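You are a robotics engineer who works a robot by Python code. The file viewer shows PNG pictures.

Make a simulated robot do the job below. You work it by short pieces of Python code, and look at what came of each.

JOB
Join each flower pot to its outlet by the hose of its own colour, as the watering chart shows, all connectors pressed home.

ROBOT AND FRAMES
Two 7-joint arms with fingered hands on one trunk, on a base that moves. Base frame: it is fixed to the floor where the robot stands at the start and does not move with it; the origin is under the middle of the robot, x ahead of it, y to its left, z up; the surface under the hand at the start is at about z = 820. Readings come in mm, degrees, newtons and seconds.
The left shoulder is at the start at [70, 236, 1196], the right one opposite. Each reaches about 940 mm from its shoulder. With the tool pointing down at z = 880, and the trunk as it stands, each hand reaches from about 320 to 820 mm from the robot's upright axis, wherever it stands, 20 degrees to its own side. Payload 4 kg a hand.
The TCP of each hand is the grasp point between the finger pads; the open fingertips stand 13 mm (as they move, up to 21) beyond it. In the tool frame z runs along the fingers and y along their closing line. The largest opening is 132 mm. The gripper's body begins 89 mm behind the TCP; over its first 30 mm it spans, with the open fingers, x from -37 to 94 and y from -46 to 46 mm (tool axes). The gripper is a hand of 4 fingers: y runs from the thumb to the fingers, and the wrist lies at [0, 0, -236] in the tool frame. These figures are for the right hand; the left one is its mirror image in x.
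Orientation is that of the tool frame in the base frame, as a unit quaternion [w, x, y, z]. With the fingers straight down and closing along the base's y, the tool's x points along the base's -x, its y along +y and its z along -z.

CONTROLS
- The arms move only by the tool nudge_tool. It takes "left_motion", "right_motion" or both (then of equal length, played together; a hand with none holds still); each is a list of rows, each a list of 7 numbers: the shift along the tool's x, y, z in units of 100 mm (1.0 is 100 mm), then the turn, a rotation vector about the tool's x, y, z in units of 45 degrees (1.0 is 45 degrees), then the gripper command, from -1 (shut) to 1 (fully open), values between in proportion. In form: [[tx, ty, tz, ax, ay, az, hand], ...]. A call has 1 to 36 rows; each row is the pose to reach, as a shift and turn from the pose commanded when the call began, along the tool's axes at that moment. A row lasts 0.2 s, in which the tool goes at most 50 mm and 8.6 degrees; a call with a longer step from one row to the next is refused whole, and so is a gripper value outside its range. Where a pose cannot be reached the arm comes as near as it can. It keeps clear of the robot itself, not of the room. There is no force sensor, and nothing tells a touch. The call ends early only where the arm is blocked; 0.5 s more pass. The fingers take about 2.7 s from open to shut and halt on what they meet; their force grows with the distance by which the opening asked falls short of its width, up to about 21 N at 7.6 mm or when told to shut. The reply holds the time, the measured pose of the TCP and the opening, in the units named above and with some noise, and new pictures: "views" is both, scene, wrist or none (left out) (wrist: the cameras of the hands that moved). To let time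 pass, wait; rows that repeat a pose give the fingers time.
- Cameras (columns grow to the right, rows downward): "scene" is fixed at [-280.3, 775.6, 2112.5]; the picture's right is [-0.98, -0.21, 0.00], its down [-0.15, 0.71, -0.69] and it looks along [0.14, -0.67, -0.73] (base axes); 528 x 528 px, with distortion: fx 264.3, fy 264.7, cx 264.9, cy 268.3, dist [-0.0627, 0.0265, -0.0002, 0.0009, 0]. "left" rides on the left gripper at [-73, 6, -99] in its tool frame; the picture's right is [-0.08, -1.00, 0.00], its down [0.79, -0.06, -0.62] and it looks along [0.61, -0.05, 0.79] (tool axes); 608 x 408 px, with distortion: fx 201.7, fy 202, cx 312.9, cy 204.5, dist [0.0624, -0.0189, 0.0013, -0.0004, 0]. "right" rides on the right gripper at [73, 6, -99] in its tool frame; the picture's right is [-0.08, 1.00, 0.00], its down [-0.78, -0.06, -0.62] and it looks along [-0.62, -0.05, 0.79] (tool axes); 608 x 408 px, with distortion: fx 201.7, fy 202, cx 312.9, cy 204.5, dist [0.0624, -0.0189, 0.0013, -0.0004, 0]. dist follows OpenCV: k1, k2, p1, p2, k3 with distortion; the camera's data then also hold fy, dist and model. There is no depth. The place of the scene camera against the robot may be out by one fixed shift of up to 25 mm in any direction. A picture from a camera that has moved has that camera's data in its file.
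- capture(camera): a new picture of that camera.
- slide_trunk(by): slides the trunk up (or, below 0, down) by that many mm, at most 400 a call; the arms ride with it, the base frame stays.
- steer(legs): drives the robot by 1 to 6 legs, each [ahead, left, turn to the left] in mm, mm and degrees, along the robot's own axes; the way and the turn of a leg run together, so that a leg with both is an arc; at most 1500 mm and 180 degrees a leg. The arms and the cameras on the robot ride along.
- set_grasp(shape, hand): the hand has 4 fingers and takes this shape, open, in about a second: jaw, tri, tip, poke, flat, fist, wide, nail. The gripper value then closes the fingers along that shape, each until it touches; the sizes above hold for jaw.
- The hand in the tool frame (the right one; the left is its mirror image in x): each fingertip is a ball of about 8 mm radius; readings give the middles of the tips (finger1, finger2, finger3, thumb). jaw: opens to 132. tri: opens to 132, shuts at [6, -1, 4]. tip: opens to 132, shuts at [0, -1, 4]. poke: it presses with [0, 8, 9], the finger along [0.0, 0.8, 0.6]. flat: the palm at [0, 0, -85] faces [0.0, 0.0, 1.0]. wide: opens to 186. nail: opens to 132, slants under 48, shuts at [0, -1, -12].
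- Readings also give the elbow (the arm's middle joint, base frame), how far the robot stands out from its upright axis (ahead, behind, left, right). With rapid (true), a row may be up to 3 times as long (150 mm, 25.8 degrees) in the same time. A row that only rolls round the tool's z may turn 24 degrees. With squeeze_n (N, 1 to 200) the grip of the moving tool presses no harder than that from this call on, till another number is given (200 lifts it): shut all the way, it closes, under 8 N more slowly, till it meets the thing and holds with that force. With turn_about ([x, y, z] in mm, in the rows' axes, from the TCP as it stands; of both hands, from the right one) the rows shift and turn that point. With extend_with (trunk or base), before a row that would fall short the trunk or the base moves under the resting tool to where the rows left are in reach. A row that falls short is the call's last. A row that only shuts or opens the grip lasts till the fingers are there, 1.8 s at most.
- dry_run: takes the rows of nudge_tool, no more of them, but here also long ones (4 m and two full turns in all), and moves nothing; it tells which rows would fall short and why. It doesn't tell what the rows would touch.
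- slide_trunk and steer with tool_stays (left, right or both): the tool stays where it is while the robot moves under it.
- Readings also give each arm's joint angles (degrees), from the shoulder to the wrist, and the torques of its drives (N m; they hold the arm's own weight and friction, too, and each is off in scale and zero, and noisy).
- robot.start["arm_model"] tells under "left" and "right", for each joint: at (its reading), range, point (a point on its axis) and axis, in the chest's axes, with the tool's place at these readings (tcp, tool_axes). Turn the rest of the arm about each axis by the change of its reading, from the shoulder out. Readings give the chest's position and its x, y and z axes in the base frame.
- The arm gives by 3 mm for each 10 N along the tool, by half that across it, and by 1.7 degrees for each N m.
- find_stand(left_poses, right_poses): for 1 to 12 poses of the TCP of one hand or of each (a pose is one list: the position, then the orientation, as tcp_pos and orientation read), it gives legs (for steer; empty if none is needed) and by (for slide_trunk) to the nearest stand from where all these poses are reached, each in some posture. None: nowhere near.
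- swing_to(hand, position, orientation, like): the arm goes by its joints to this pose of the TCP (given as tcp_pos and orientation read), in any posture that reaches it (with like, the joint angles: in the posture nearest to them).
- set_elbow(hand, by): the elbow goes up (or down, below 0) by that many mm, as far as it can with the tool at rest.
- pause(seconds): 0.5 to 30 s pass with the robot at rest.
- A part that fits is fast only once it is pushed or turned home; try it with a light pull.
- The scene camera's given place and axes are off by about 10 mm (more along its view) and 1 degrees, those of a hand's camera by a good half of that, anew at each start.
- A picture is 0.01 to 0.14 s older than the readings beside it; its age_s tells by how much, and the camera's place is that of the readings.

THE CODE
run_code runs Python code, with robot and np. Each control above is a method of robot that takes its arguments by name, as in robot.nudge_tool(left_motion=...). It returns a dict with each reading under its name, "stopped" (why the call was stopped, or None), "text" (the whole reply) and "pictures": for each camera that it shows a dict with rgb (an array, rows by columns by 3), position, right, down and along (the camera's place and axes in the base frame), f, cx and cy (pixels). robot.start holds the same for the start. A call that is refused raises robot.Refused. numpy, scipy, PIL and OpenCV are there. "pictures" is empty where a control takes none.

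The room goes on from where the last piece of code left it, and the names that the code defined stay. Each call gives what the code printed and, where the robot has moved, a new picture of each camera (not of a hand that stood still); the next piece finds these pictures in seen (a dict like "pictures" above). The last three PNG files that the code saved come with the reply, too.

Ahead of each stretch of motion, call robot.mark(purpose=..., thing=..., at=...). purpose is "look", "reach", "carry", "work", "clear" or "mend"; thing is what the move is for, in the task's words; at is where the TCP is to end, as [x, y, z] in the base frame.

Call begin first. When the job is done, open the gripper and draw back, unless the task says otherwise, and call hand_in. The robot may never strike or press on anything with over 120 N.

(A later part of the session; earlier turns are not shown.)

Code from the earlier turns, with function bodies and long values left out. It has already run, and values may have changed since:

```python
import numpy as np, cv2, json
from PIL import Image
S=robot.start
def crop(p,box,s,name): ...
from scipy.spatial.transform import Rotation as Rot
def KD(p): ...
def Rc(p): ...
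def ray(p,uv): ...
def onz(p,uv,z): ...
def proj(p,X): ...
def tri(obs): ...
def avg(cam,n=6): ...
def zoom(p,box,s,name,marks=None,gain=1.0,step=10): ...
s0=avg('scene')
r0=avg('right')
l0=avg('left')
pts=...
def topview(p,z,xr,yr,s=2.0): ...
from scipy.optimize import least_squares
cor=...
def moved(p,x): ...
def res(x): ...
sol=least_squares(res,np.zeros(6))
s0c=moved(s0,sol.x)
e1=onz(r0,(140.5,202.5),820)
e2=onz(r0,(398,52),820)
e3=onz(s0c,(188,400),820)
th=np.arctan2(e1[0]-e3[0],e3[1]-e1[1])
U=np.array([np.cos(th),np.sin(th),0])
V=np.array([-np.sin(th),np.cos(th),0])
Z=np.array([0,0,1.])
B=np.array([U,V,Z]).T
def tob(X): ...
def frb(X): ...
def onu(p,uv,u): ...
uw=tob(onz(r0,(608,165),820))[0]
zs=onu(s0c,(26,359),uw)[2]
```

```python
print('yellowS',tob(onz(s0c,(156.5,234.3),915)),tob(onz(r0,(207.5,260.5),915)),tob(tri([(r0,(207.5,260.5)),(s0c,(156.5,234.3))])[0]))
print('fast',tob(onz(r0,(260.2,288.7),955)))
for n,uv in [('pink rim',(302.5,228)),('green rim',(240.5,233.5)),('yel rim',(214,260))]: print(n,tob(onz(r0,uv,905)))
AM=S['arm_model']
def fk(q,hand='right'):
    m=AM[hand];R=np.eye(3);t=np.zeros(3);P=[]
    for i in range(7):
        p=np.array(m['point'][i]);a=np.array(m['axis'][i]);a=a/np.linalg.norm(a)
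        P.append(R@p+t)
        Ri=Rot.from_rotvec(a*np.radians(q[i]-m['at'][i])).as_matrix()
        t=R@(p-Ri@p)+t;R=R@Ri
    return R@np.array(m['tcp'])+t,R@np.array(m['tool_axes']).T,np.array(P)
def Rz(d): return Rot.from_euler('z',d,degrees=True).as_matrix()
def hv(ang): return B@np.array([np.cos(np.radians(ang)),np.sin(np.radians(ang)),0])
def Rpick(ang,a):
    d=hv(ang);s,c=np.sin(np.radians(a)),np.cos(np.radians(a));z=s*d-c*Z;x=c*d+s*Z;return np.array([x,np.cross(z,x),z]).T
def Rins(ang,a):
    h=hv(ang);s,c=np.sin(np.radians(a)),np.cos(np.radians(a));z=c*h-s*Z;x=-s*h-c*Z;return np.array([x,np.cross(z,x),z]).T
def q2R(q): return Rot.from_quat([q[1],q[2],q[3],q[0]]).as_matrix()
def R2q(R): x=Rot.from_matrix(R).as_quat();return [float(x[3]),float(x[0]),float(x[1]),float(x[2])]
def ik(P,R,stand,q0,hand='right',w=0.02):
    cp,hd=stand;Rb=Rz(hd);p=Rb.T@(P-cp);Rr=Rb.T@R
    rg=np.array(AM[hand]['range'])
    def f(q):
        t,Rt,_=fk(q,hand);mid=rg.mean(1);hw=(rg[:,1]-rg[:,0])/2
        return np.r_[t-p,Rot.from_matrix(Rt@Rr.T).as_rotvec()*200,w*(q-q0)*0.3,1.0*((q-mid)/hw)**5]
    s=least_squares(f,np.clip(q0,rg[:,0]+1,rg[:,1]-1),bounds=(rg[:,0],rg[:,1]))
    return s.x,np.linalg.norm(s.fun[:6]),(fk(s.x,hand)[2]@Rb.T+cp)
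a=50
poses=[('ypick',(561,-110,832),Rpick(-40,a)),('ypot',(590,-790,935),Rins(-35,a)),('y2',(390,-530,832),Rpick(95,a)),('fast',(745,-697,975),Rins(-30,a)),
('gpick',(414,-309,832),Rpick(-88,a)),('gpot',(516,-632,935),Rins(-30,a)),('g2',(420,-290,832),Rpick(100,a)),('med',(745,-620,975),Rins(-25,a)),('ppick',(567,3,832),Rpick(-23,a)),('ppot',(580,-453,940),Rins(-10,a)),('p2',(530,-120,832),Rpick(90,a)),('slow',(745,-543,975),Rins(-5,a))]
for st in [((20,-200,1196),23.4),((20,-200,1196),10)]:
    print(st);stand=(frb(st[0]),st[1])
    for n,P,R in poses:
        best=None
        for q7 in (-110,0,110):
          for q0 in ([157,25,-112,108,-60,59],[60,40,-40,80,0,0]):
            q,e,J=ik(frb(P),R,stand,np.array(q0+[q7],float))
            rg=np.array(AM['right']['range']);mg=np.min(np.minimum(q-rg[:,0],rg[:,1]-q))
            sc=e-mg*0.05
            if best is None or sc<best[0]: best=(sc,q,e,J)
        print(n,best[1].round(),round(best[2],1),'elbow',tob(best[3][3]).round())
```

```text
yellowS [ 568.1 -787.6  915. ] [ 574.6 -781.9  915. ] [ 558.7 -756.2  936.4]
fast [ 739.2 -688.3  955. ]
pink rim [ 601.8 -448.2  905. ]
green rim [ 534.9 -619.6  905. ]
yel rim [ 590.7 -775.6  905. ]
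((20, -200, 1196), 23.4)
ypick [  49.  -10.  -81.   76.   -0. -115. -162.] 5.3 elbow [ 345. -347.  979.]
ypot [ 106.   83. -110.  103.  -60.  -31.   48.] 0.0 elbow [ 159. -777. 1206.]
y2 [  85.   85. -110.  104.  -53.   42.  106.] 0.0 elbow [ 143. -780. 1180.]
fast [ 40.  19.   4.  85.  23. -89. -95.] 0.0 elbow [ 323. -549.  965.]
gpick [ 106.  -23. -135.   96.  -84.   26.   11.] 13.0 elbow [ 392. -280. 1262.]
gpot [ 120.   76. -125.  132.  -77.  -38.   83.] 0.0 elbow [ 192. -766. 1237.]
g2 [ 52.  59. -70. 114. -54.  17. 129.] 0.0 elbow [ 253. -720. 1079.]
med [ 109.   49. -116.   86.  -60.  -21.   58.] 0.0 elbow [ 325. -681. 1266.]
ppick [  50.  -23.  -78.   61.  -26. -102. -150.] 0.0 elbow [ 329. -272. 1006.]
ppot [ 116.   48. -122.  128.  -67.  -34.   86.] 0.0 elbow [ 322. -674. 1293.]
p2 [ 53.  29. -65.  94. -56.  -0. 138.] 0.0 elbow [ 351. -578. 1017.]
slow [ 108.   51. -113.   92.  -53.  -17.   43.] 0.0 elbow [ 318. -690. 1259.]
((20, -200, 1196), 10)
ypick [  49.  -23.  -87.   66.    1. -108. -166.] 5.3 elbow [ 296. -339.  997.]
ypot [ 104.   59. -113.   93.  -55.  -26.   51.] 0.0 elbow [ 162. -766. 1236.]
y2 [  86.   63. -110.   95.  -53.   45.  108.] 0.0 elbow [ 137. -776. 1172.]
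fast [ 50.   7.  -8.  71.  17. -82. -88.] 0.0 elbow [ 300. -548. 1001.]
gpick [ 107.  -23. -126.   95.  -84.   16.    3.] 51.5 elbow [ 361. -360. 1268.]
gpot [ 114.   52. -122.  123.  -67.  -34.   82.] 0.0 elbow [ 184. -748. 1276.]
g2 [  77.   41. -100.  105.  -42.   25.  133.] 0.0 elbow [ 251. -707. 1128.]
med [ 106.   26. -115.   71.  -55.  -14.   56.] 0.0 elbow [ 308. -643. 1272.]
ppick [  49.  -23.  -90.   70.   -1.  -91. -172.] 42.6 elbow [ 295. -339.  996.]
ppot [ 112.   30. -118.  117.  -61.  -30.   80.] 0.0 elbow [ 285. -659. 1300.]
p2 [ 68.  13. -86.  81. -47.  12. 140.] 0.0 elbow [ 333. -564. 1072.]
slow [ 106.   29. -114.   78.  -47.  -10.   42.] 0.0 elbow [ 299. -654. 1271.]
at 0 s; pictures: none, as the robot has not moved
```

```python
import time
def mir(R): return R@np.diag([-1,-1,1.])
def bestik(P,R,stand,hand,q0s=None):
    rg=np.array(AM[hand]['range']);out=[]
    if q0s is None:
        q0s=[np.array(q+[q7],float) for q in ([120,40,-112,108,-60,0],[60,40,-60,80,-30,-40],[20,120,40,100,-60,20]) for q7 in (-110,100)]
    for q0 in q0s:
        q,e,J=ik(P,R,stand,q0,hand,w=0.005);mg=np.min(np.minimum(q-rg[:,0],rg[:,1]-q))
        out.append((e-min(mg,25),q,e,mg,J))
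    return min(out,key=lambda x:x[0])
t0=time.time()
a=50
poses=[('ypick',(561,-110,832),Rpick(-40,a)),('ypot',(570,-785,935),Rins(-35,a)),('y2',(390,-530,832),Rpick(95,a)),('fast',(742,-692,975),Rins(-30,a)),
('gpick',(414,-309,832),Rpick(-88,a)),('ppick',(567,3,832),Rpick(-23,a)),('slow',(745,-543,975),Rins(-5,a))]
for st in [((10,-100,1196),23.4),((10,-100,1196),40),((10,-150,1196),50)]:
    print(st);stand=(frb(st[0]),st[1])
    for n,P,R in poses:
        b=bestik(frb(P),R,stand,'right');print(' ',n,b[1].round(),round(b[2],1),round(b[3]),'elbow',tob(b[4][3]).round())
print(time.time()-t0)
poses+= [('gpot',(516,-632,935),Rins(-45,a)),('ppot',(580,-453,940),Rins(-30,a)),('med',(745,-620,975),Rins(-25,a)),('g2',(420,-290,832),Rpick(100,a)),('p2',(530,-120,832),Rpick(90,a))]
for st in [((10,-380,1196),10)]:
    print('left',st);stand=(frb(st[0]),st[1])
    for n,P,R in poses:
        b=bestik(frb(P),mir(R),stand,'left');print(' ',n,b[1].round(),round(b[2],1),round(b[3]),'elbow',tob(b[4][3]).round())
```

```text
((10, -100, 1196), 23.4)
  ypick [  47.    7.  -79.   94.   -0. -115. -164.] 7.6 0 elbow [ 337. -349.  965.]
  ypot [-21. 105.   1.  93. -40. -14.  43.] 0.0 42 elbow [ 138. -671. 1271.]
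  y2 [  87.   81. -112.   82.  -69.   53.   84.] 0.0 15 elbow [ 158. -675. 1180.]
  fast [ 47.  31.  13.  68. -46. -77. -40.] 0.0 38 elbow [ 312. -523. 1020.]
  gpick [ 108.  -16. -143.  106.  -78.   20.   13.] 0.0 4 elbow [ 397. -223. 1276.]
  ppick [  44.   -7.  -69.   82.  -40. -108. -144.] 0.0 7 elbow [ 323. -262.  961.]
  slow [ 95.  60. -93.  82. -55. -15.  23.] 0.0 29 elbow [ 278. -621. 1211.]
((10, -100, 1196), 40)
  ypick [ 107.  -16. -143.   99.  -80.   -4.  -14.] 0.0 4 elbow [ 418. -107. 1268.]
  ypot [ 68. 115. -83.  98. -43. -16.  33.] 0.0 32 elbow [ 130. -653. 1244.]
  y2 [ 43. 106. -88.  91. -44.  61.  92.] 0.0 40 elbow [ 195. -648. 1247.]
  fast [-17. 108.  -1.  81. -45.  -9.  46.] 0.0 39 elbow [ 295. -607. 1287.]
  gpick [ 108.    2. -147.  121.  -76.   17.   26.] 0.0 0 elbow [ 464. -204. 1279.]
  ppick [ 103.  -21. -137.   89.  -82.  -13.  -30.] 0.0 2 elbow [ 400.  -79. 1246.]
  slow [-12. 105.  -1.  97. -42.  -8.  33.] 0.0 42 elbow [ 284. -614. 1280.]
((10, -150, 1196), 50)
  ypick [ 107.  -13. -145.  100.  -79.    1.   -9.] 0.0 2 elbow [ 426. -101. 1271.]
  ypot [ 67. 130. -89. 107. -38. -17.  38.] 0.0 17 elbow [ 139. -669. 1276.]
  y2 [  36.  118. -102.  102.  -10.   60.  110.] 0.0 29 elbow [ 245. -657. 1301.]
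  fast [ 22. 112. -44.  92. -44. -12.  52.] 0.0 35 elbow [ 304. -635. 1309.]
  gpick [ 107.    7. -146.  123.  -76.   20.   33.] 0.0 1 elbow [ 489. -201. 1275.]
  ppick [ 104.  -18. -140.   88.  -81.   -7.  -26.] 0.0 3 elbow [ 404.  -73. 1250.]
  slow [ 39. 107. -49. 106. -46. -14.  35.] 0.0 38 elbow [ 296. -650. 1271.]
35.6081600189209
left ((10, -380, 1196), 10)
  ypick [-27.  44.  32. 119. -59. -12. 143.] 0.0 25 elbow [107. 100. 973.]
  ypot [ 77. -19. -72.  54. -63. -50.  28.] 0.0 4 elbow [ 401. -377. 1135.]
  y2 [ 102.  -23. -124.   76.  -84.   35.   17.] 79.4 0 elbow [ 390. -393. 1247.]
  fast [ 83. -11. -63.  37. -56. -41.   6.] 0.0 12 elbow [ 433. -336. 1168.]
  gpick [ -9.  65.  -9. 129. -54.   3. 135.] 0.0 15 elbow [ 209.  135. 1040.]
  ppick [-30.  37.  45. 114. -61. -17. 143.] 0.0 23 elbow [ 75.  80. 957.]
  slow [ 51.  -3. -36.  77.  -2. -92. -46.] 0.0 20 elbow [ 399. -270. 1001.]
  gpot [ 101.    8. -104.  105.  -58.  -29.   63.] 0.0 26 elbow [ 467. -232. 1258.]
  ppot [ 104.   32. -108.  121.  -61.  -32.   68.] 0.0 23 elbow [ 461.  -84. 1266.]
  med [ 95.   1. -95.  58. -60. -21.  41.] 0.0 24 elbow [ 461. -270. 1226.]
  g2 [ 106.  -15. -144.   95.  -78.   39.   20.] 0.0 3 elbow [ 419. -349. 1266.]
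  p2 [ 105.   13. -147.   99.  -84.    9.   -2.] 6.7 0 elbow [ 471. -187. 1263.]
at 0 s; pictures: none, as the robot has not moved
```

```python
def ikup(P,R,stand,hand='right'):
    return bestik(P,R,stand,hand,[np.array([110,30,-120,100,-65,0,20.]),np.array([80,100,-90,100,-50,20,60.])])
for st in [((0,0,1196),35),((0,0,1196),45),((0,-50,1196),45),((0,-50,1130),45)]:
    print(st);stand=(frb(st[0]),st[1])
    for n,P,R in poses[:7]:
        b=ikup(frb(P),R,stand);print(' ',n,b[1].round(),round(b[2],1),round(b[3]),'elbow',tob(b[4][3]).round())
def planeview(p,O,e1,e2,w,h,s):
    a_,b_=np.meshgrid(np.arange(0,w,1/s),np.arange(0,h,1/s))
    P=O+a_.reshape(-1,1)*e1+b_.reshape(-1,1)*e2
    uv=proj(p,P).astype(np.float32)
    return cv2.remap(p['rgb'],uv[:,0].reshape(a_.shape),uv[:,1].reshape(a_.shape),cv2.INTER_CUBIC)
c1=onu(s0c,(73.5,212),836);c2=onu(s0c,(92,180.5),836);print(tob(c1),tob(c2))
im=planeview(s0c,c1+20*V+20*Z,-V,-Z,360,340,2.5);Image.fromarray(np.clip(im*1.5,0,255).astype(np.uint8)).save('a.png')
```

```text
((0, 0, 1196), 35)
  ypick [ 108.   -8. -145.  108.  -78.  -14.  -15.] 0.0 2 elbow [ 426.  -88. 1277.]
  ypot [ 72. 102. -82.  73. -44.  -7.  18.] 0.0 40 elbow [ 145. -565. 1213.]
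  y2 [-25. 103. -37.  69. -25.  80.  98.] 0.0 35 elbow [ 230. -543. 1242.]
  fast [ 91.  75. -86.  51. -55. -13.  12.] 0.0 29 elbow [ 296. -515. 1200.]
  gpick [ 106.   16. -147.  123.  -84.    2.   16.] 5.7 0 elbow [ 454. -231. 1267.]
  ppick [ 106.  -14. -139.  102.  -79.  -21.  -27.] 0.0 5 elbow [ 411.  -50. 1265.]
  slow [ 90.  81. -86.  76. -54.  -8.   8.] 0.0 30 elbow [ 263. -533. 1198.]
((0, 0, 1196), 45)
  ypick [ 107.    3. -147.  116.  -82.  -17.   -7.] 0.0 0 elbow [ 467.  -73. 1272.]
  ypot [ 57. 116. -87.  76. -30.   3.  28.] 0.0 31 elbow [ 172. -536. 1266.]
  y2 [ 26. 102. -90.  65. -41.  82.  79.] 0.0 33 elbow [ 260. -524. 1234.]
  fast [ 83.  92. -79.  56. -55. -12.  11.] 0.0 29 elbow [ 297. -511. 1200.]
  gpick [-66. 147.  25. 133. -80.  -2.  17.] 24.9 0 elbow [ 479. -256. 1292.]
  ppick [ 108.   -8. -145.  111.  -78.  -20.  -17.] 0.0 2 elbow [ 434.  -11. 1278.]
  slow [ 53. 100. -58.  82. -47.  -2.  12.] 0.0 37 elbow [ 262. -523. 1229.]
((0, -50, 1196), 45)
  ypick [ 108.   -5. -147.  110.  -79.   -9.   -9.] 0.0 0 elbow [ 444.  -77. 1278.]
  ypot [ 61. 119. -86.  87. -34.  -5.  31.] 0.0 28 elbow [ 151. -587. 1267.]
  y2 [ 42. 107. -96.  78. -45.  71.  83.] 0.0 39 elbow [ 229. -581. 1246.]
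  fast [ 78.  94. -75.  69. -56. -17.  21.] 0.0 28 elbow [ 286. -566. 1203.]
  gpick [ 105.   20. -147.  127.  -84.    6.   25.] 1.6 0 elbow [ 492. -221. 1258.]
  ppick [ 107.  -13. -142.  103.  -79.  -15.  -21.] 0.0 5 elbow [ 419.  -37. 1270.]
  slow [ 51.  99. -54.  90. -49.  -8.  18.] 0.0 35 elbow [ 266. -572. 1229.]
((0, -50, 1130), 45)
  ypick [ 120.   -5. -146.  117.  -77.   -3.  -10.] 0.0 1 elbow [ 421.  -86. 1280.]
  ypot [ 71. 121. -77.  86. -51.  -7.  24.] 0.0 26 elbow [ 135. -589. 1186.]
  y2 [ 33. 114. -84.  84. -47.  75.  84.] 0.0 33 elbow [ 214. -573. 1229.]
  fast [  4. 111. -22.  71. -47.   2.  39.] 0.0 36 elbow [ 290. -543. 1245.]
  gpick [ 117.   20. -147.  134.  -84.   14.   24.] 0.0 0 elbow [ 473. -229. 1260.]
  ppick [ 118.  -12. -140.  110.  -77.   -8.  -22.] 0.0 7 elbow [ 401.  -47. 1269.]
  slow [ 20. 109. -27.  90. -47.   1.  26.] 0.0 37 elbow [ 264. -558. 1234.]
[ 836.  -473.1 1359.9] [ 836.  -818.9 1354.5]
at 0 s; pictures: a.png
```

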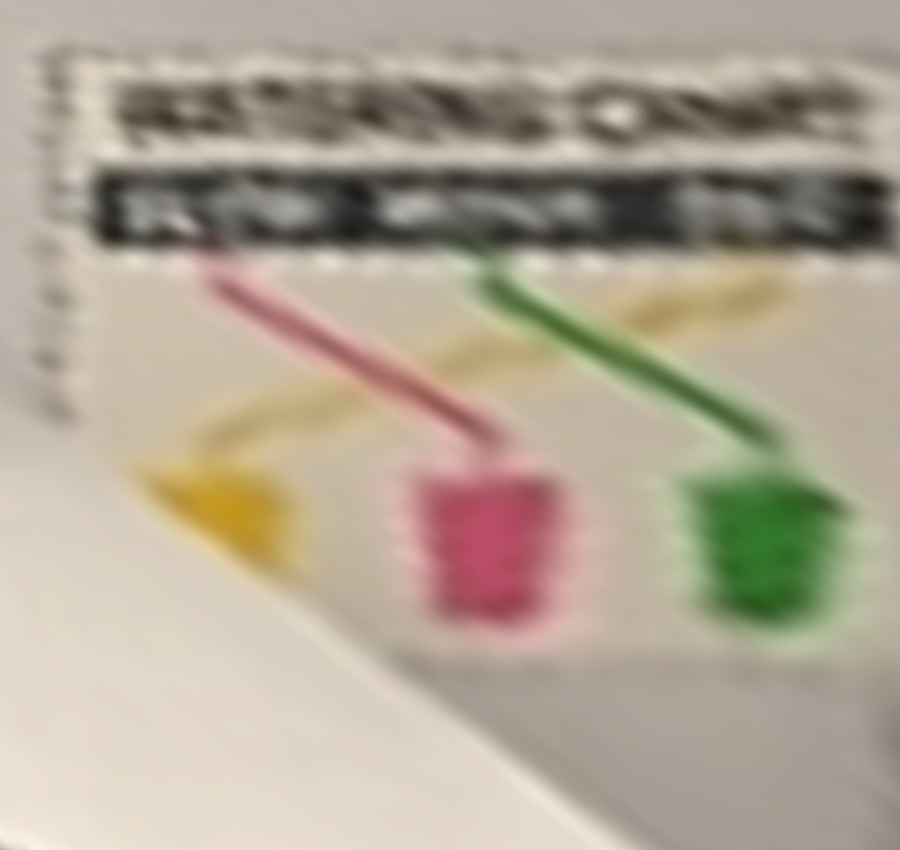

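```python
def mkposes(a): return [('ypick',(561,-110,832),Rpick(-40,a)),('ypot',(570,-785,935),Rins(-35,a)),('y2',(390,-530,832),Rpick(95,a)),('fast',(742,-692,975),Rins(-25,a)),
('gpick',(414,-309,832),Rpick(-88,a)),('ppick',(567,3,832),Rpick(-23,a)),('slow',(745,-543,975),Rins(-10,a))]
for st in [((10,-50,1330),30),((10,-100,1330),35),((10,-100,1420),35),((10,0,1330),25)]:
    print(st);stand=(frb(st[0]),st[1])
    for n,P,R in mkposes(47):
        b=ikup(frb(P),R,stand);print(' ',n,b[1].round(),round(b[2],1),round(b[3]),'elbow',tob(b[4][3]).round())
```

```text
((10, -50, 1330), 30)
  ypick [  49.   13. -106.   82.   64. -108.  162.] 0.0 7 elbow [ 364. -298. 1100.]
  ypot [ 43.  92. -78.  80. -19. -16.  29.] 0.0 55 elbow [ 161. -621. 1321.]
  y2 [  54.   75. -102.   58.  -56.   61.   74.] 0.0 28 elbow [ 233. -592. 1255.]
  fast [ 67.  70. -81.  61. -34. -15.  16.] 0.0 50 elbow [ 275. -576. 1278.]
  gpick [  86.    1. -147.   98.  -80.   -2.   13.] 0.0 0 elbow [ 446. -229. 1282.]
  ppick [  44.    3. -100.   74.   65.  -94.  146.] 0.0 19 elbow [ 337. -234. 1075.]
  slow [ 63.  71. -77.  81. -35. -21.  14.] 0.0 49 elbow [ 267. -580. 1274.]
((10, -100, 1330), 35)
  ypick [  49.   11. -105.   79.   63. -111.  165.] 0.0 4 elbow [ 384. -303. 1099.]
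  ypot [ 38. 100. -80.  91. -15. -21.  37.] 0.0 47 elbow [ 181. -661. 1355.]
  y2 [ 27.  86. -78.  76. -40.  54.  89.] 0.0 44 elbow [ 223. -649. 1282.]
  fast [ 60.  79. -76.  74. -35. -21.  23.] 0.0 49 elbow [ 277. -628. 1289.]
  gpick [  86.   -1. -147.   98.  -79.    4.   18.] 0.0 0 elbow [ 456. -226. 1283.]
  ppick [ 44.  -1. -98.  68.  65. -96. 147.] 0.0 19 elbow [ 347. -235. 1076.]
  slow [ 60.  77. -76.  90. -35. -27.  21.] 0.0 49 elbow [ 284. -624. 1284.]
((10, -100, 1420), 35)
  ypick [  40.    6.  -77.   61.  -54.  -91. -100.] 0.0 24 elbow [ 349. -278. 1157.]
  ypot [ 28.  89. -80.  80.  -5. -21.  37.] 0.0 58 elbow [ 215. -653. 1388.]
  y2 [ 25.  70. -79.  54. -43.  57.  80.] 0.0 41 elbow [ 253. -613. 1287.]
  fast [ 51.  72. -78.  65. -23. -19.  21.] 0.0 61 elbow [ 296. -609. 1338.]
  gpick [  71.   -1. -145.   78.  -80.   -4.    9.] 0.0 2 elbow [ 431. -231. 1282.]
  ppick [  47.   -4.  -94.   54.  -41.  -80. -114.] 0.0 19 elbow [ 357. -212. 1184.]
  slow [ 51.  71. -78.  81. -22. -25.  16.] 0.0 62 elbow [ 299. -607. 1336.]
((10, 0, 1330), 25)
  ypick [  48.   16. -105.   84.   65. -103.  157.] 0.0 12 elbow [ 337. -291. 1097.]
  ypot [ 50.  82. -77.  66. -24. -10.  20.] 0.0 60 elbow [ 156. -573. 1287.]
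  y2 [  65.   60. -127.   38.  -55.   78.   69.] 0.0 20 elbow [ 261. -518. 1230.]
  fast [ 70.  59. -81.  42. -35.  -7.   6.] 0.0 40 elbow [ 288. -509. 1266.]
  gpick [  86.    4. -147.   97.  -81.   -7.    7.] 0.0 0 elbow [ 429. -231. 1282.]
  ppick [ 11. -16. -48.  74.  78. -42.  86.] 0.0 6 elbow [ 163. -116. 1012.]
  slow [ 68.  64. -81.  70. -35. -15.   8.] 0.0 49 elbow [ 259. -529. 1270.]
at 0 s; pictures: none, as the robot has not moved
```

```python
PICS={'r0':r0,'l0':l0}
def show(r):
    print('stopped',r['stopped'],'t',r['t'],'tcp',tob(r['right_tcp_pos']),'gap',r['right_finger_gap'],'q',r['right_joint angles'],'elbow',tob(r['right_elbow']),'chest',r['chest position'],r['robot x, y, heading'])
robot.mark(purpose='reach',thing='yellow hose',at=frb((561,-110,832)).tolist())
r=robot.steer(legs=[[20,-79,33]]);show(r)
r=robot.slide_trunk(by=230,tool_stays='right');show(r)
r=robot.set_grasp(shape='tip',hand='right');show(r);print(r['text'])
r1=avg('right');PICS['r1']=r1
print(robot.capture(camera='right').keys())
```

```text
stopped None t 2.0 tcp [ 419.  -123.7 1227.6] gap 131.9 q [157.1, 24.8, -112.0, 107.9, -83.8, 59.4, 74.1] elbow [ 278.5 -391.1 1495.2] chest [43.3, -64.3, 1195.5] [38.0, -66.3, 33.4]
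stopped None t 6.0 tcp [ 419.6 -123.7 1225.1] gap 131.9 q [132.2, 30.0, -114.8, 130.2, -65.0, 26.1, 98.1] elbow [ 385.5 -403.9 1628.5] chest [43.7, -62.9, 1425.1] [38.0, -66.3, 33.4]
stopped None t 6.9 tcp [ 419.6 -123.7 1225.6] gap 132.0 q [132.3, 30.0, -114.8, 130.2, -65.0, 26.2, 98.1] elbow [ 385.5 -403.9 1628.5] chest [43.7, -63.0, 1425.1] [38.0, -66.3, 33.4]
t: 6.9
left_tcp_pos: [270.0, 445.8, 1399.8]
left_orientation: [-0.001, -0.287, 0.958, 0.0]
left_finger_gap: 131.8
left_shape: jaw
left_fingertips: [[-23.4, 73.8, 5.3], [0.1, 73.6, 4.9], [22.9, 73.5, 4.8], [0.0, -76.7, 4.1]]
left_joint angles: [-18.1, 146.5, 34.9, 103.7, -76.7, 51.3, -132.6]
left_joint torques: [12.08, 6.61, 5.34, -3.48, 0.15, 0.13, -0.03]
left_elbow: [-30.4, 382.7, 1702.4]
right_tcp_pos: [434.2, 53.1, 1225.6]
right_orientation: [-0.002, -0.286, 0.958, -0.001]
right_finger_gap: 132.0
right_shape: tip
right_fingertips: [[23.2, 98.8, -9.0], [-0.9, 73.5, 5.0], [-23.0, 98.7, -9.3], [-0.1, -75.8, 4.3]]
right_joint angles: [132.3, 30.0, -114.8, 130.2, -65.0, 26.2, 98.1]
right_joint torques: [14.9, 1.02, 7.05, -4.12, -0.31, -0.07, -0.03]
right_elbow: [514.2, -217.6, 1628.5]
trunk travel left (down, up): [-905.0, 35.0]
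robot x, y, heading: [38.0, -66.3, 33.4]
stands out: [573.0, 288.0, 497.0, 459.0]
chest position: [43.7, -63.0, 1425.1]
chest axes: [[0.835, 0.5503, -0.003], [-0.5503, 0.835, -0.0004], [0.0023, 0.002, 1.0]]
dict_keys(['stopped', 'text', 'taken', 'pictures'])
at 7 s; pictures: scene, right, left
```

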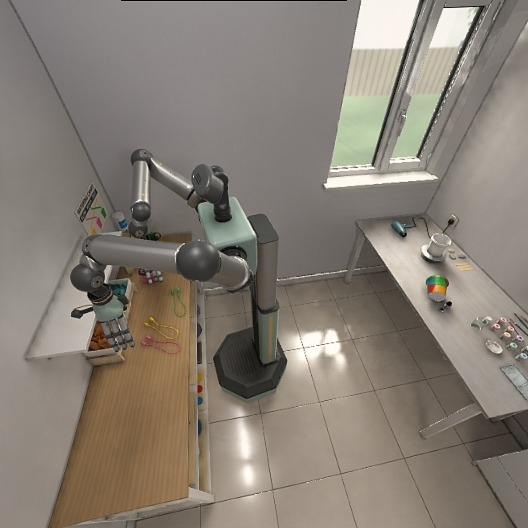

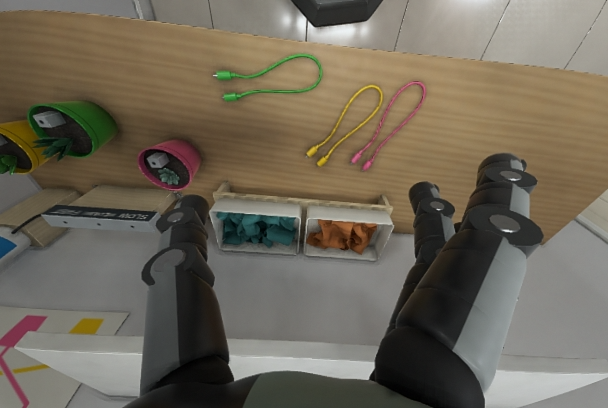

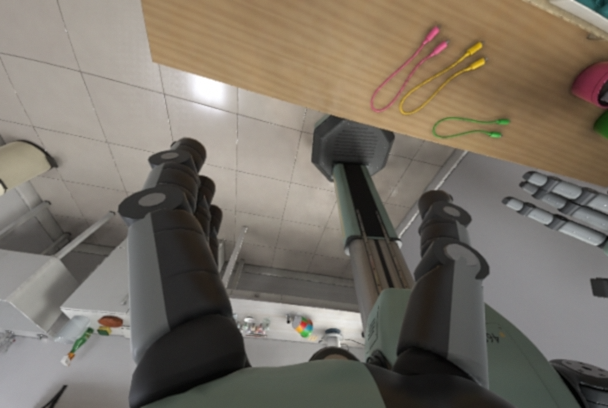

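```python
last=r
zoom(r1,(295,125,385,180),12,'a.png')
zoom(r1,(205,45,335,110),9,'b.png')
zoom(r1,(0,90,210,270),5,'c.png',gain=1.4)
```

```text
at 7 s; pictures: a.png, b.png, c.png
```

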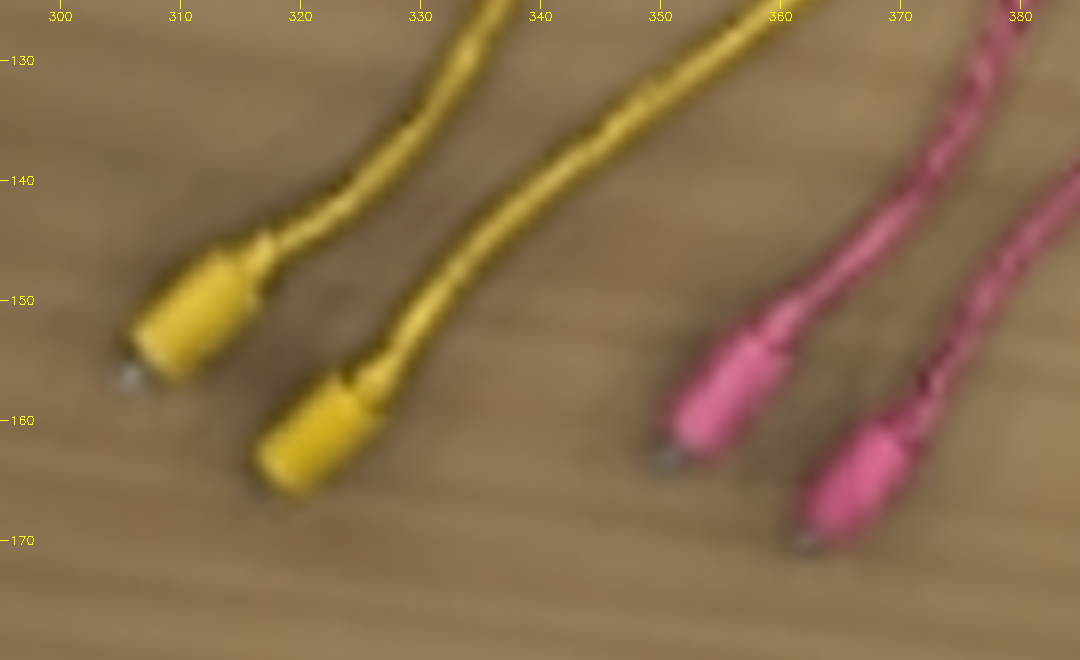

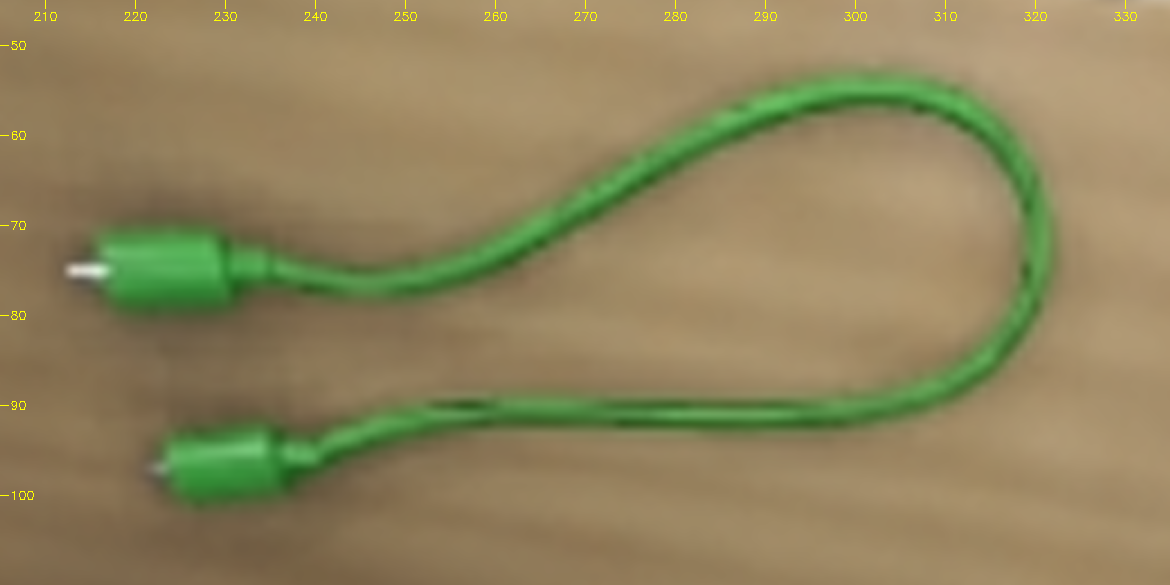

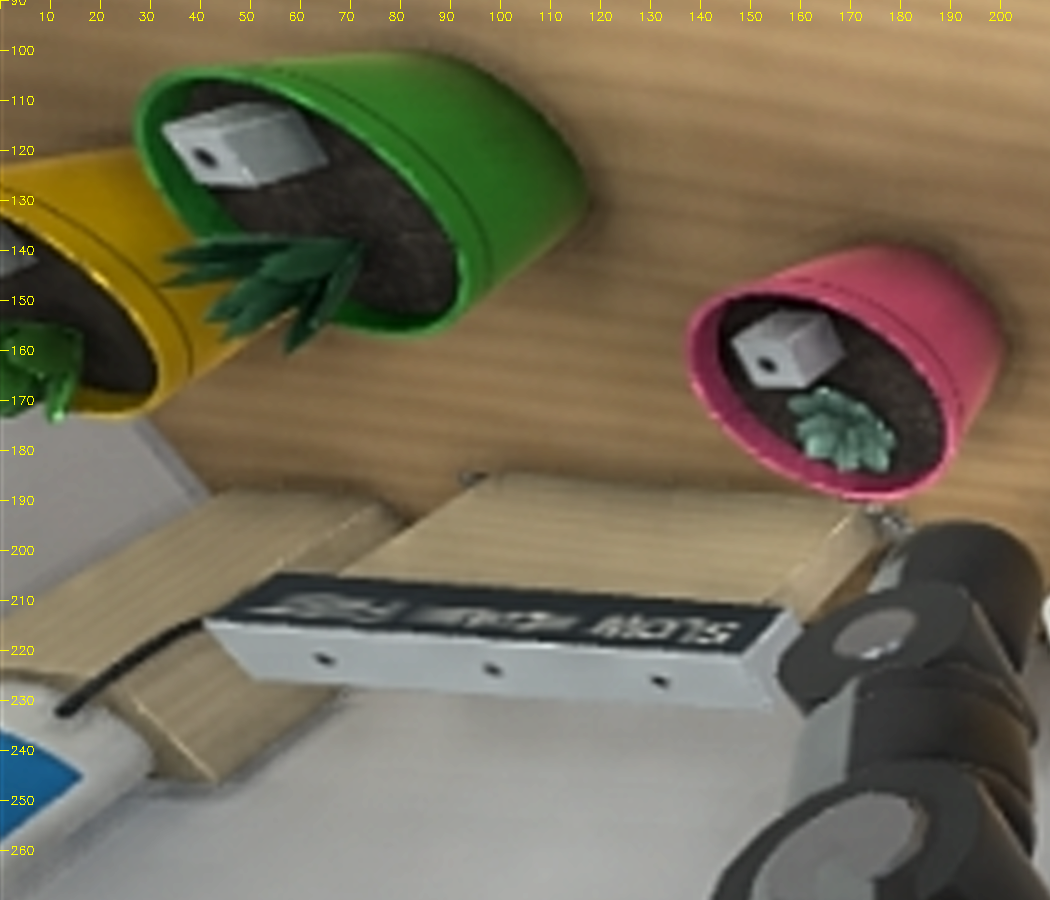

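```python
for n,a0,a1 in [('pinkS',(296.7,227.3),(153.3,162.7)),('greenS',(231.8,232.8),(41.2,121.4)),('slow',(298.3,277),(131.9,226.1)),('med',(278.6,283),(98.4,223.8)),('fast',(260.2,288.7),(64.9,221.8)),('g1',(314.5,139),(223.2,75)),('g2',(323.6,151.6),(229.7,96.8)),('y1',(407.7,153.7),(311.2,151)),('p1',(461,134),(355.5,157.7))]:
    X,e=tri([(r0,a0),(r1,a1)]);print(n,tob(X),e)
def ang(d): d=tob(d);return np.degrees(np.arctan2(d[1],d[0]))
for n,a_,b_ in [('y1',(317,145.7),(305.8,156.3)),('y2',(327,155.5),(316.5,166)),('p1',(361,151),(350.8,163)),('p2',(372,159.3),(362,170)),('g1',(235,74.4),(212.3,75)),('g2',(240,95.7),(221.3,97))]:
    A_,B_=onz(r1,a_,827),onz(r1,b_,827);print(n,tob(A_),tob(B_),round(ang(B_-A_)),np.linalg.norm(B_-A_).round(1))
h=[(235,74.4),(247,76.5),(260,73),(275,65),(290,57),(302,54.7),(313,57.5),(319,65),(320.5,73),(317,83),(309,88.5),(297,90.5),(275,91),(255,90.7),(247,92.7),(240,95.7)]
H=np.array([onz(r1,u,823) for u in h]);print('hose len',np.linalg.norm(np.diff(H,axis=0),axis=1).sum())
from scipy.spatial.transform import Slerp
CMD={'P':np.array(last['right_tcp_pos']),'R':q2R(last['right_orientation'])}
def gcmd(gap): return float(np.clip(gap/132*2-1,-1,1))
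def rows_for(path,P0=None,R0=None):
    P0=CMD['P'] if P0 is None else P0;R0=CMD['R'] if R0 is None else R0;out=[]
    for P,R,g in path:
        out.append([float(v) for v in np.r_[R0.T@(P-P0)/100,Rot.from_matrix(R0.T@R).as_rotvec()/np.radians(45),g]])
    return out
def dense(wps,g0,vmax=40,wmax=7.5,ease=True):
    # smooth path through waypoints (P,R,g), from the commanded pose
    from scipy.interpolate import PchipInterpolator
    Ps=[CMD['P']]+[w[0] for w in wps];Rs=[CMD['R']]+[w[1] for w in wps];gs=[g0]+[w[2] for w in wps]
    c=[0]
    for i in range(1,len(Ps)):
        c.append(c[-1]+max(np.linalg.norm(Ps[i]-Ps[i-1])/vmax,np.degrees(Rot.from_matrix(Rs[i-1].T@Rs[i]).magnitude())/wmax,0.2))
    n=int(np.ceil(c[-1]));sl=Slerp(c,Rot.from_matrix(Rs));f=PchipInterpolator(c,np.array(Ps))
    return [(f(t),sl(t).as_matrix(),float(np.interp(t,c,gs))) for t in np.minimum(np.linspace(0,c[-1],n+1)[1:],c[-1])]
def Rg(angd,a,phi=0):
    R=Rpick(angd,a);return Rot.from_rotvec(-hv(angd)*np.radians(phi)).as_matrix()@R
Y1=onz(r1,(311.2,151),827);print(tob(Y1))
Rt=Rg(-39,45,6);print(tob(Rt[:,1])*100)
Pt=Y1-Rt[:,2]*5+Z*60-hv(-39)*20
# roll the negative way about the tool's z
Rmid=Rot.from_rotvec(CMD['R'][:,2]*np.radians(-80)).as_matrix()@CMD['R']
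dR=Rot.from_matrix(CMD['R'].T@Rt).as_rotvec();print(np.degrees(dR))
```

```text
pinkS [ 584.6 -456.8  912.7] [0.5, 0.5]
greenS [ 518.1 -635.8  908.3] [0.5, 0.5]
slow [ 751.7 -547.3  946.5] [1.2, 1.2]
med [ 752.  -624.3  944.9] [1.3, 1.3]
fast [ 754.7 -702.8  942. ] [1.1, 1.1]
g1 [ 415.9 -310.7  819.8] [0.6, 0.6]
g2 [ 455.3 -304.3  821.5] [0.1, 0.1]
y1 [ 556.3 -115.9  834. ] [1.1, 1.1]
p1 [558.7  -2.2 844.9] [0.8, 0.8]
y1 [ 543.  -101.5  827. ] [ 574.3 -127.8  827. ] -40 40.8
y2 [566.8 -72.5 827. ] [599.5 -96.8 827. ] -37 40.7
p1 [546.6  13.  827. ] [582.1  -5.9 827. ] -28 40.2
p2 [566.6  47.5 827. ] [600.   29.1 827. ] -29 38.1
g1 [ 411.6 -284.6  827. ] [ 417.7 -330.5  827. ] -82 46.3
g2 [ 449.4 -279.9  827. ] [ 456.4 -320.3  827. ] -80 41.0
hose len 389.9118849158689
[ 558.4 -114.9  827. ]
[-62.6 -77.3  10.5]
[  48.6   29.6 -125. ]
at 7 s; pictures: none, as the robot has not moved
```

```python
def dry(wps,g=0):
    r=robot.dry_run(right_motion=rows_for([(w[0],w[1],g) for w in wps]));print(r['text']);return r
def go(wps,vmax=40,wmax=7.5,views='none',**kw):
    global last
    path=dense(wps,CMD.get('g',1.0),vmax,wmax)
    while path:
        seg,path=path[:36],path[36:]
        last=robot.nudge_tool(right_motion=rows_for(seg),views=views,**kw)
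        CMD['P'],CMD['R'],CMD['g']=seg[-1]
        e=np.array(last['right_tcp_pos'])-CMD['P'];er=np.degrees(Rot.from_matrix(q2R(last['right_orientation'])@CMD['R'].T).as_rotvec())
        show(last);print('  err',tob(e),tob(er))
        if last['stopped'] or np.linalg.norm(e)>8: print(last['text'][:600]);break
    return last
CMD['g']=1.0
Pt=Y1-Rt[:,2]*5+Z*55-hv(-39)*20
path=dense([(Pt,Rt,gcmd(32))],1.0);print(len(path))
r=robot.dry_run(right_motion=rows_for(path));print(r)
```

```text
19
{'stopped': None, 'text': 'every row is in reach\nright fingertips at the last pose, as now bent (base frame): [[519.0, 28.0, 921.0], [519.0, 51.0, 892.0], [487.0, 33.0, 888.0], [558.0, 195.0, 877.0]]', 'every row is in reach': '', 'right fingertips at the last pose, as now bent (base frame)': [[519.0, 28.0, 921.0], [519.0, 51.0, 892.0], [487.0, 33.0, 888.0], [558.0, 195.0, 877.0]], 'pictures': {}}
at 7 s; pictures: scene
```

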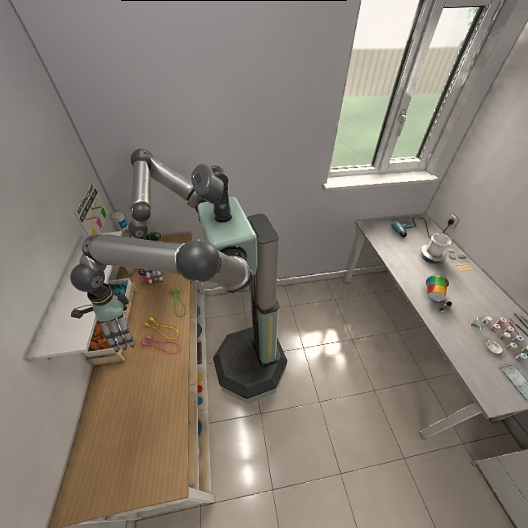

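```python
robot.mark(purpose='reach',thing='yellow hose connector',at=Y1.tolist())
go([(Pt,Rt,gcmd(32))])
print(last['right_fingertips'])
r2=avg('right');PICS['r2']=r2
zoom(r2,(220,100,400,260),6,'a.png')
```

```text
stopped None t 11.9 tcp [540.3 -99.8 888.9] gap 31.8 q [78.1, -19.4, -145.8, 70.2, -78.5, -16.2, -31.6] elbow [ 403.5 -111.9 1337.3] chest [43.6, -62.6, 1425.7] [38.0, -66.3, 33.4]
  err [-0.1  0.1  3.4] [-0.1 -0.1  0.3]
[[22.9, 102.8, -12.9], [0.0, 24.0, 4.8], [-22.4, 102.9, -13.0], [1.0, -25.9, 3.0]]
at 12 s; pictures: scene, right, a.png
```

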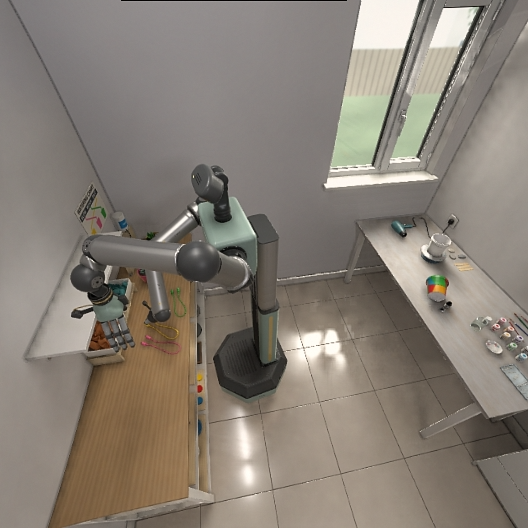

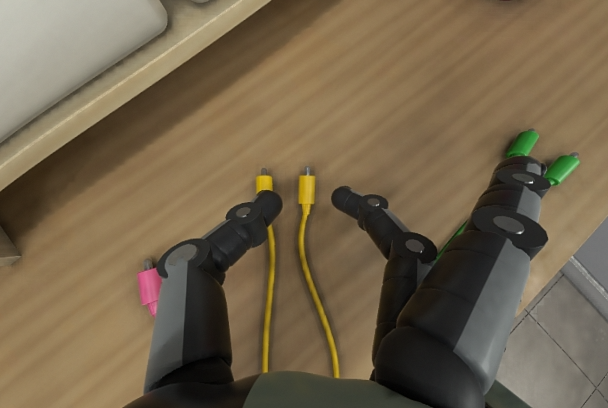

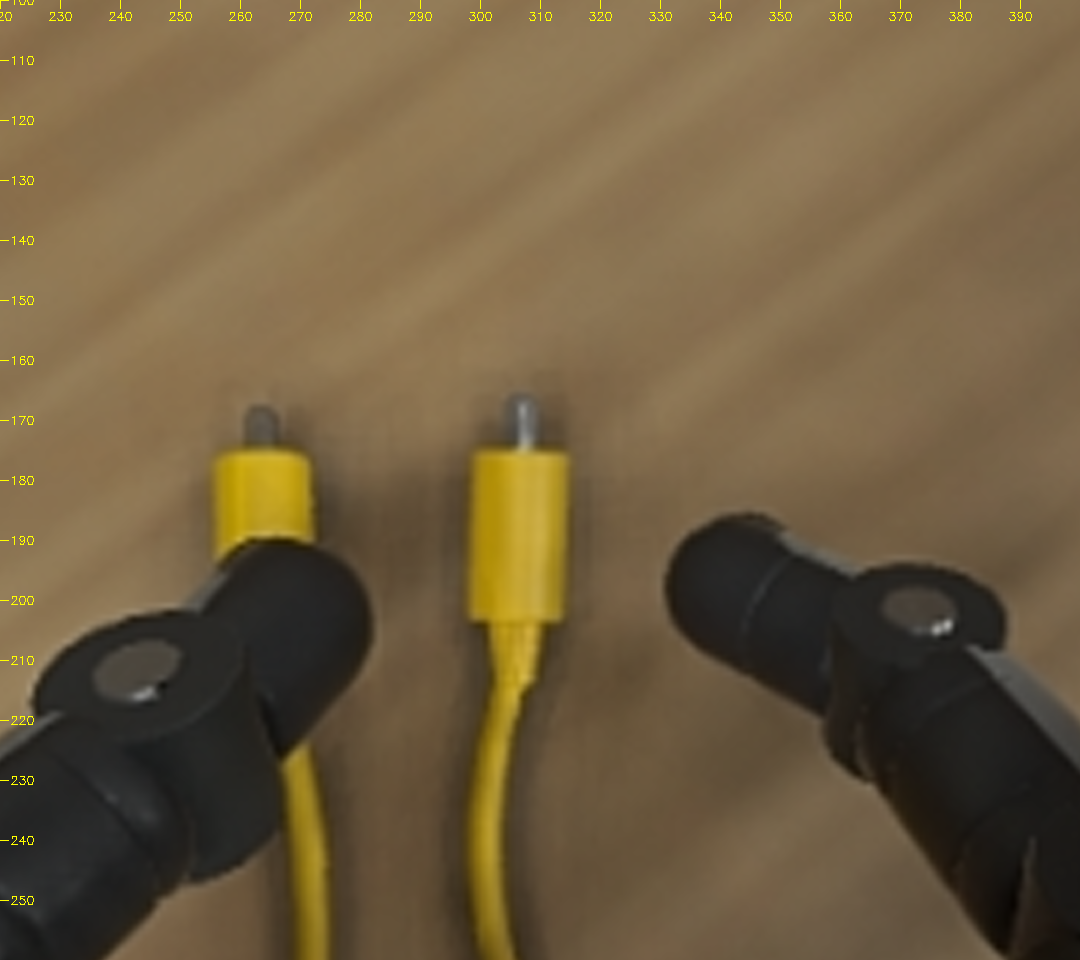

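```python
np.set_printoptions(precision=2,suppress=True)
for i in range(3):
    c=robot.capture(camera='right');p=c['pictures']['right'];print(p['position'],p['along']*100,p['age_s'])
print(c['text'])
Rn=np.array([[-0.08,1,0],[-0.78,-0.06,-0.62],[-0.62,-0.05,0.79]]).T
Rt_=q2R(last['right_orientation']);print(Rt_.T@(r2['position']-np.array(last['right_tcp_pos'])));print((Rt_.T@Rc(r2)).T*100)
R0_=q2R(S['right_orientation']);print(R0_.T@(r0['position']-np.array(S['right_tcp_pos'])));print((R0_.T@Rc(r0)).T*100)
for f in last['right_fingertips']: print(proj(r2,np.array(last['right_tcp_pos'])+Rt_@np.array(f)))
zoom(r2,(245,160,360,225),10,'a.png',gain=1.6)
zoom(r2,(495,115,595,200),10,'b.png',gain=1.3)
zoom(r0,(295,115,345,165),18,'c.png')
```

```text
[ 519.9  135.6 1009.5] [ 10.48  -8.64 -99.07] 0.044
[ 519.9  135.6 1009.5] [ 10.48  -8.64 -99.07] 0.044
[ 519.9  135.6 1009.5] [ 10.48  -8.64 -99.07] 0.044
taken
[ 72.54   4.64 -98.3 ]
[[ -7.77  99.69   0.07]
 [-78.52  -6.07 -61.62]
 [-61.43  -4.84  78.76]]
[ 75.11   5.65 -98.16]
[[ -7.8   99.7   -0.34]
 [-78.41  -6.34 -61.74]
 [-61.58  -4.55  78.67]]
[543.88 160.27]
[353.4  191.96]
[495.37 232.51]
[272.81 197.42]
at 12 s; pictures: a.png, b.png, c.png
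```

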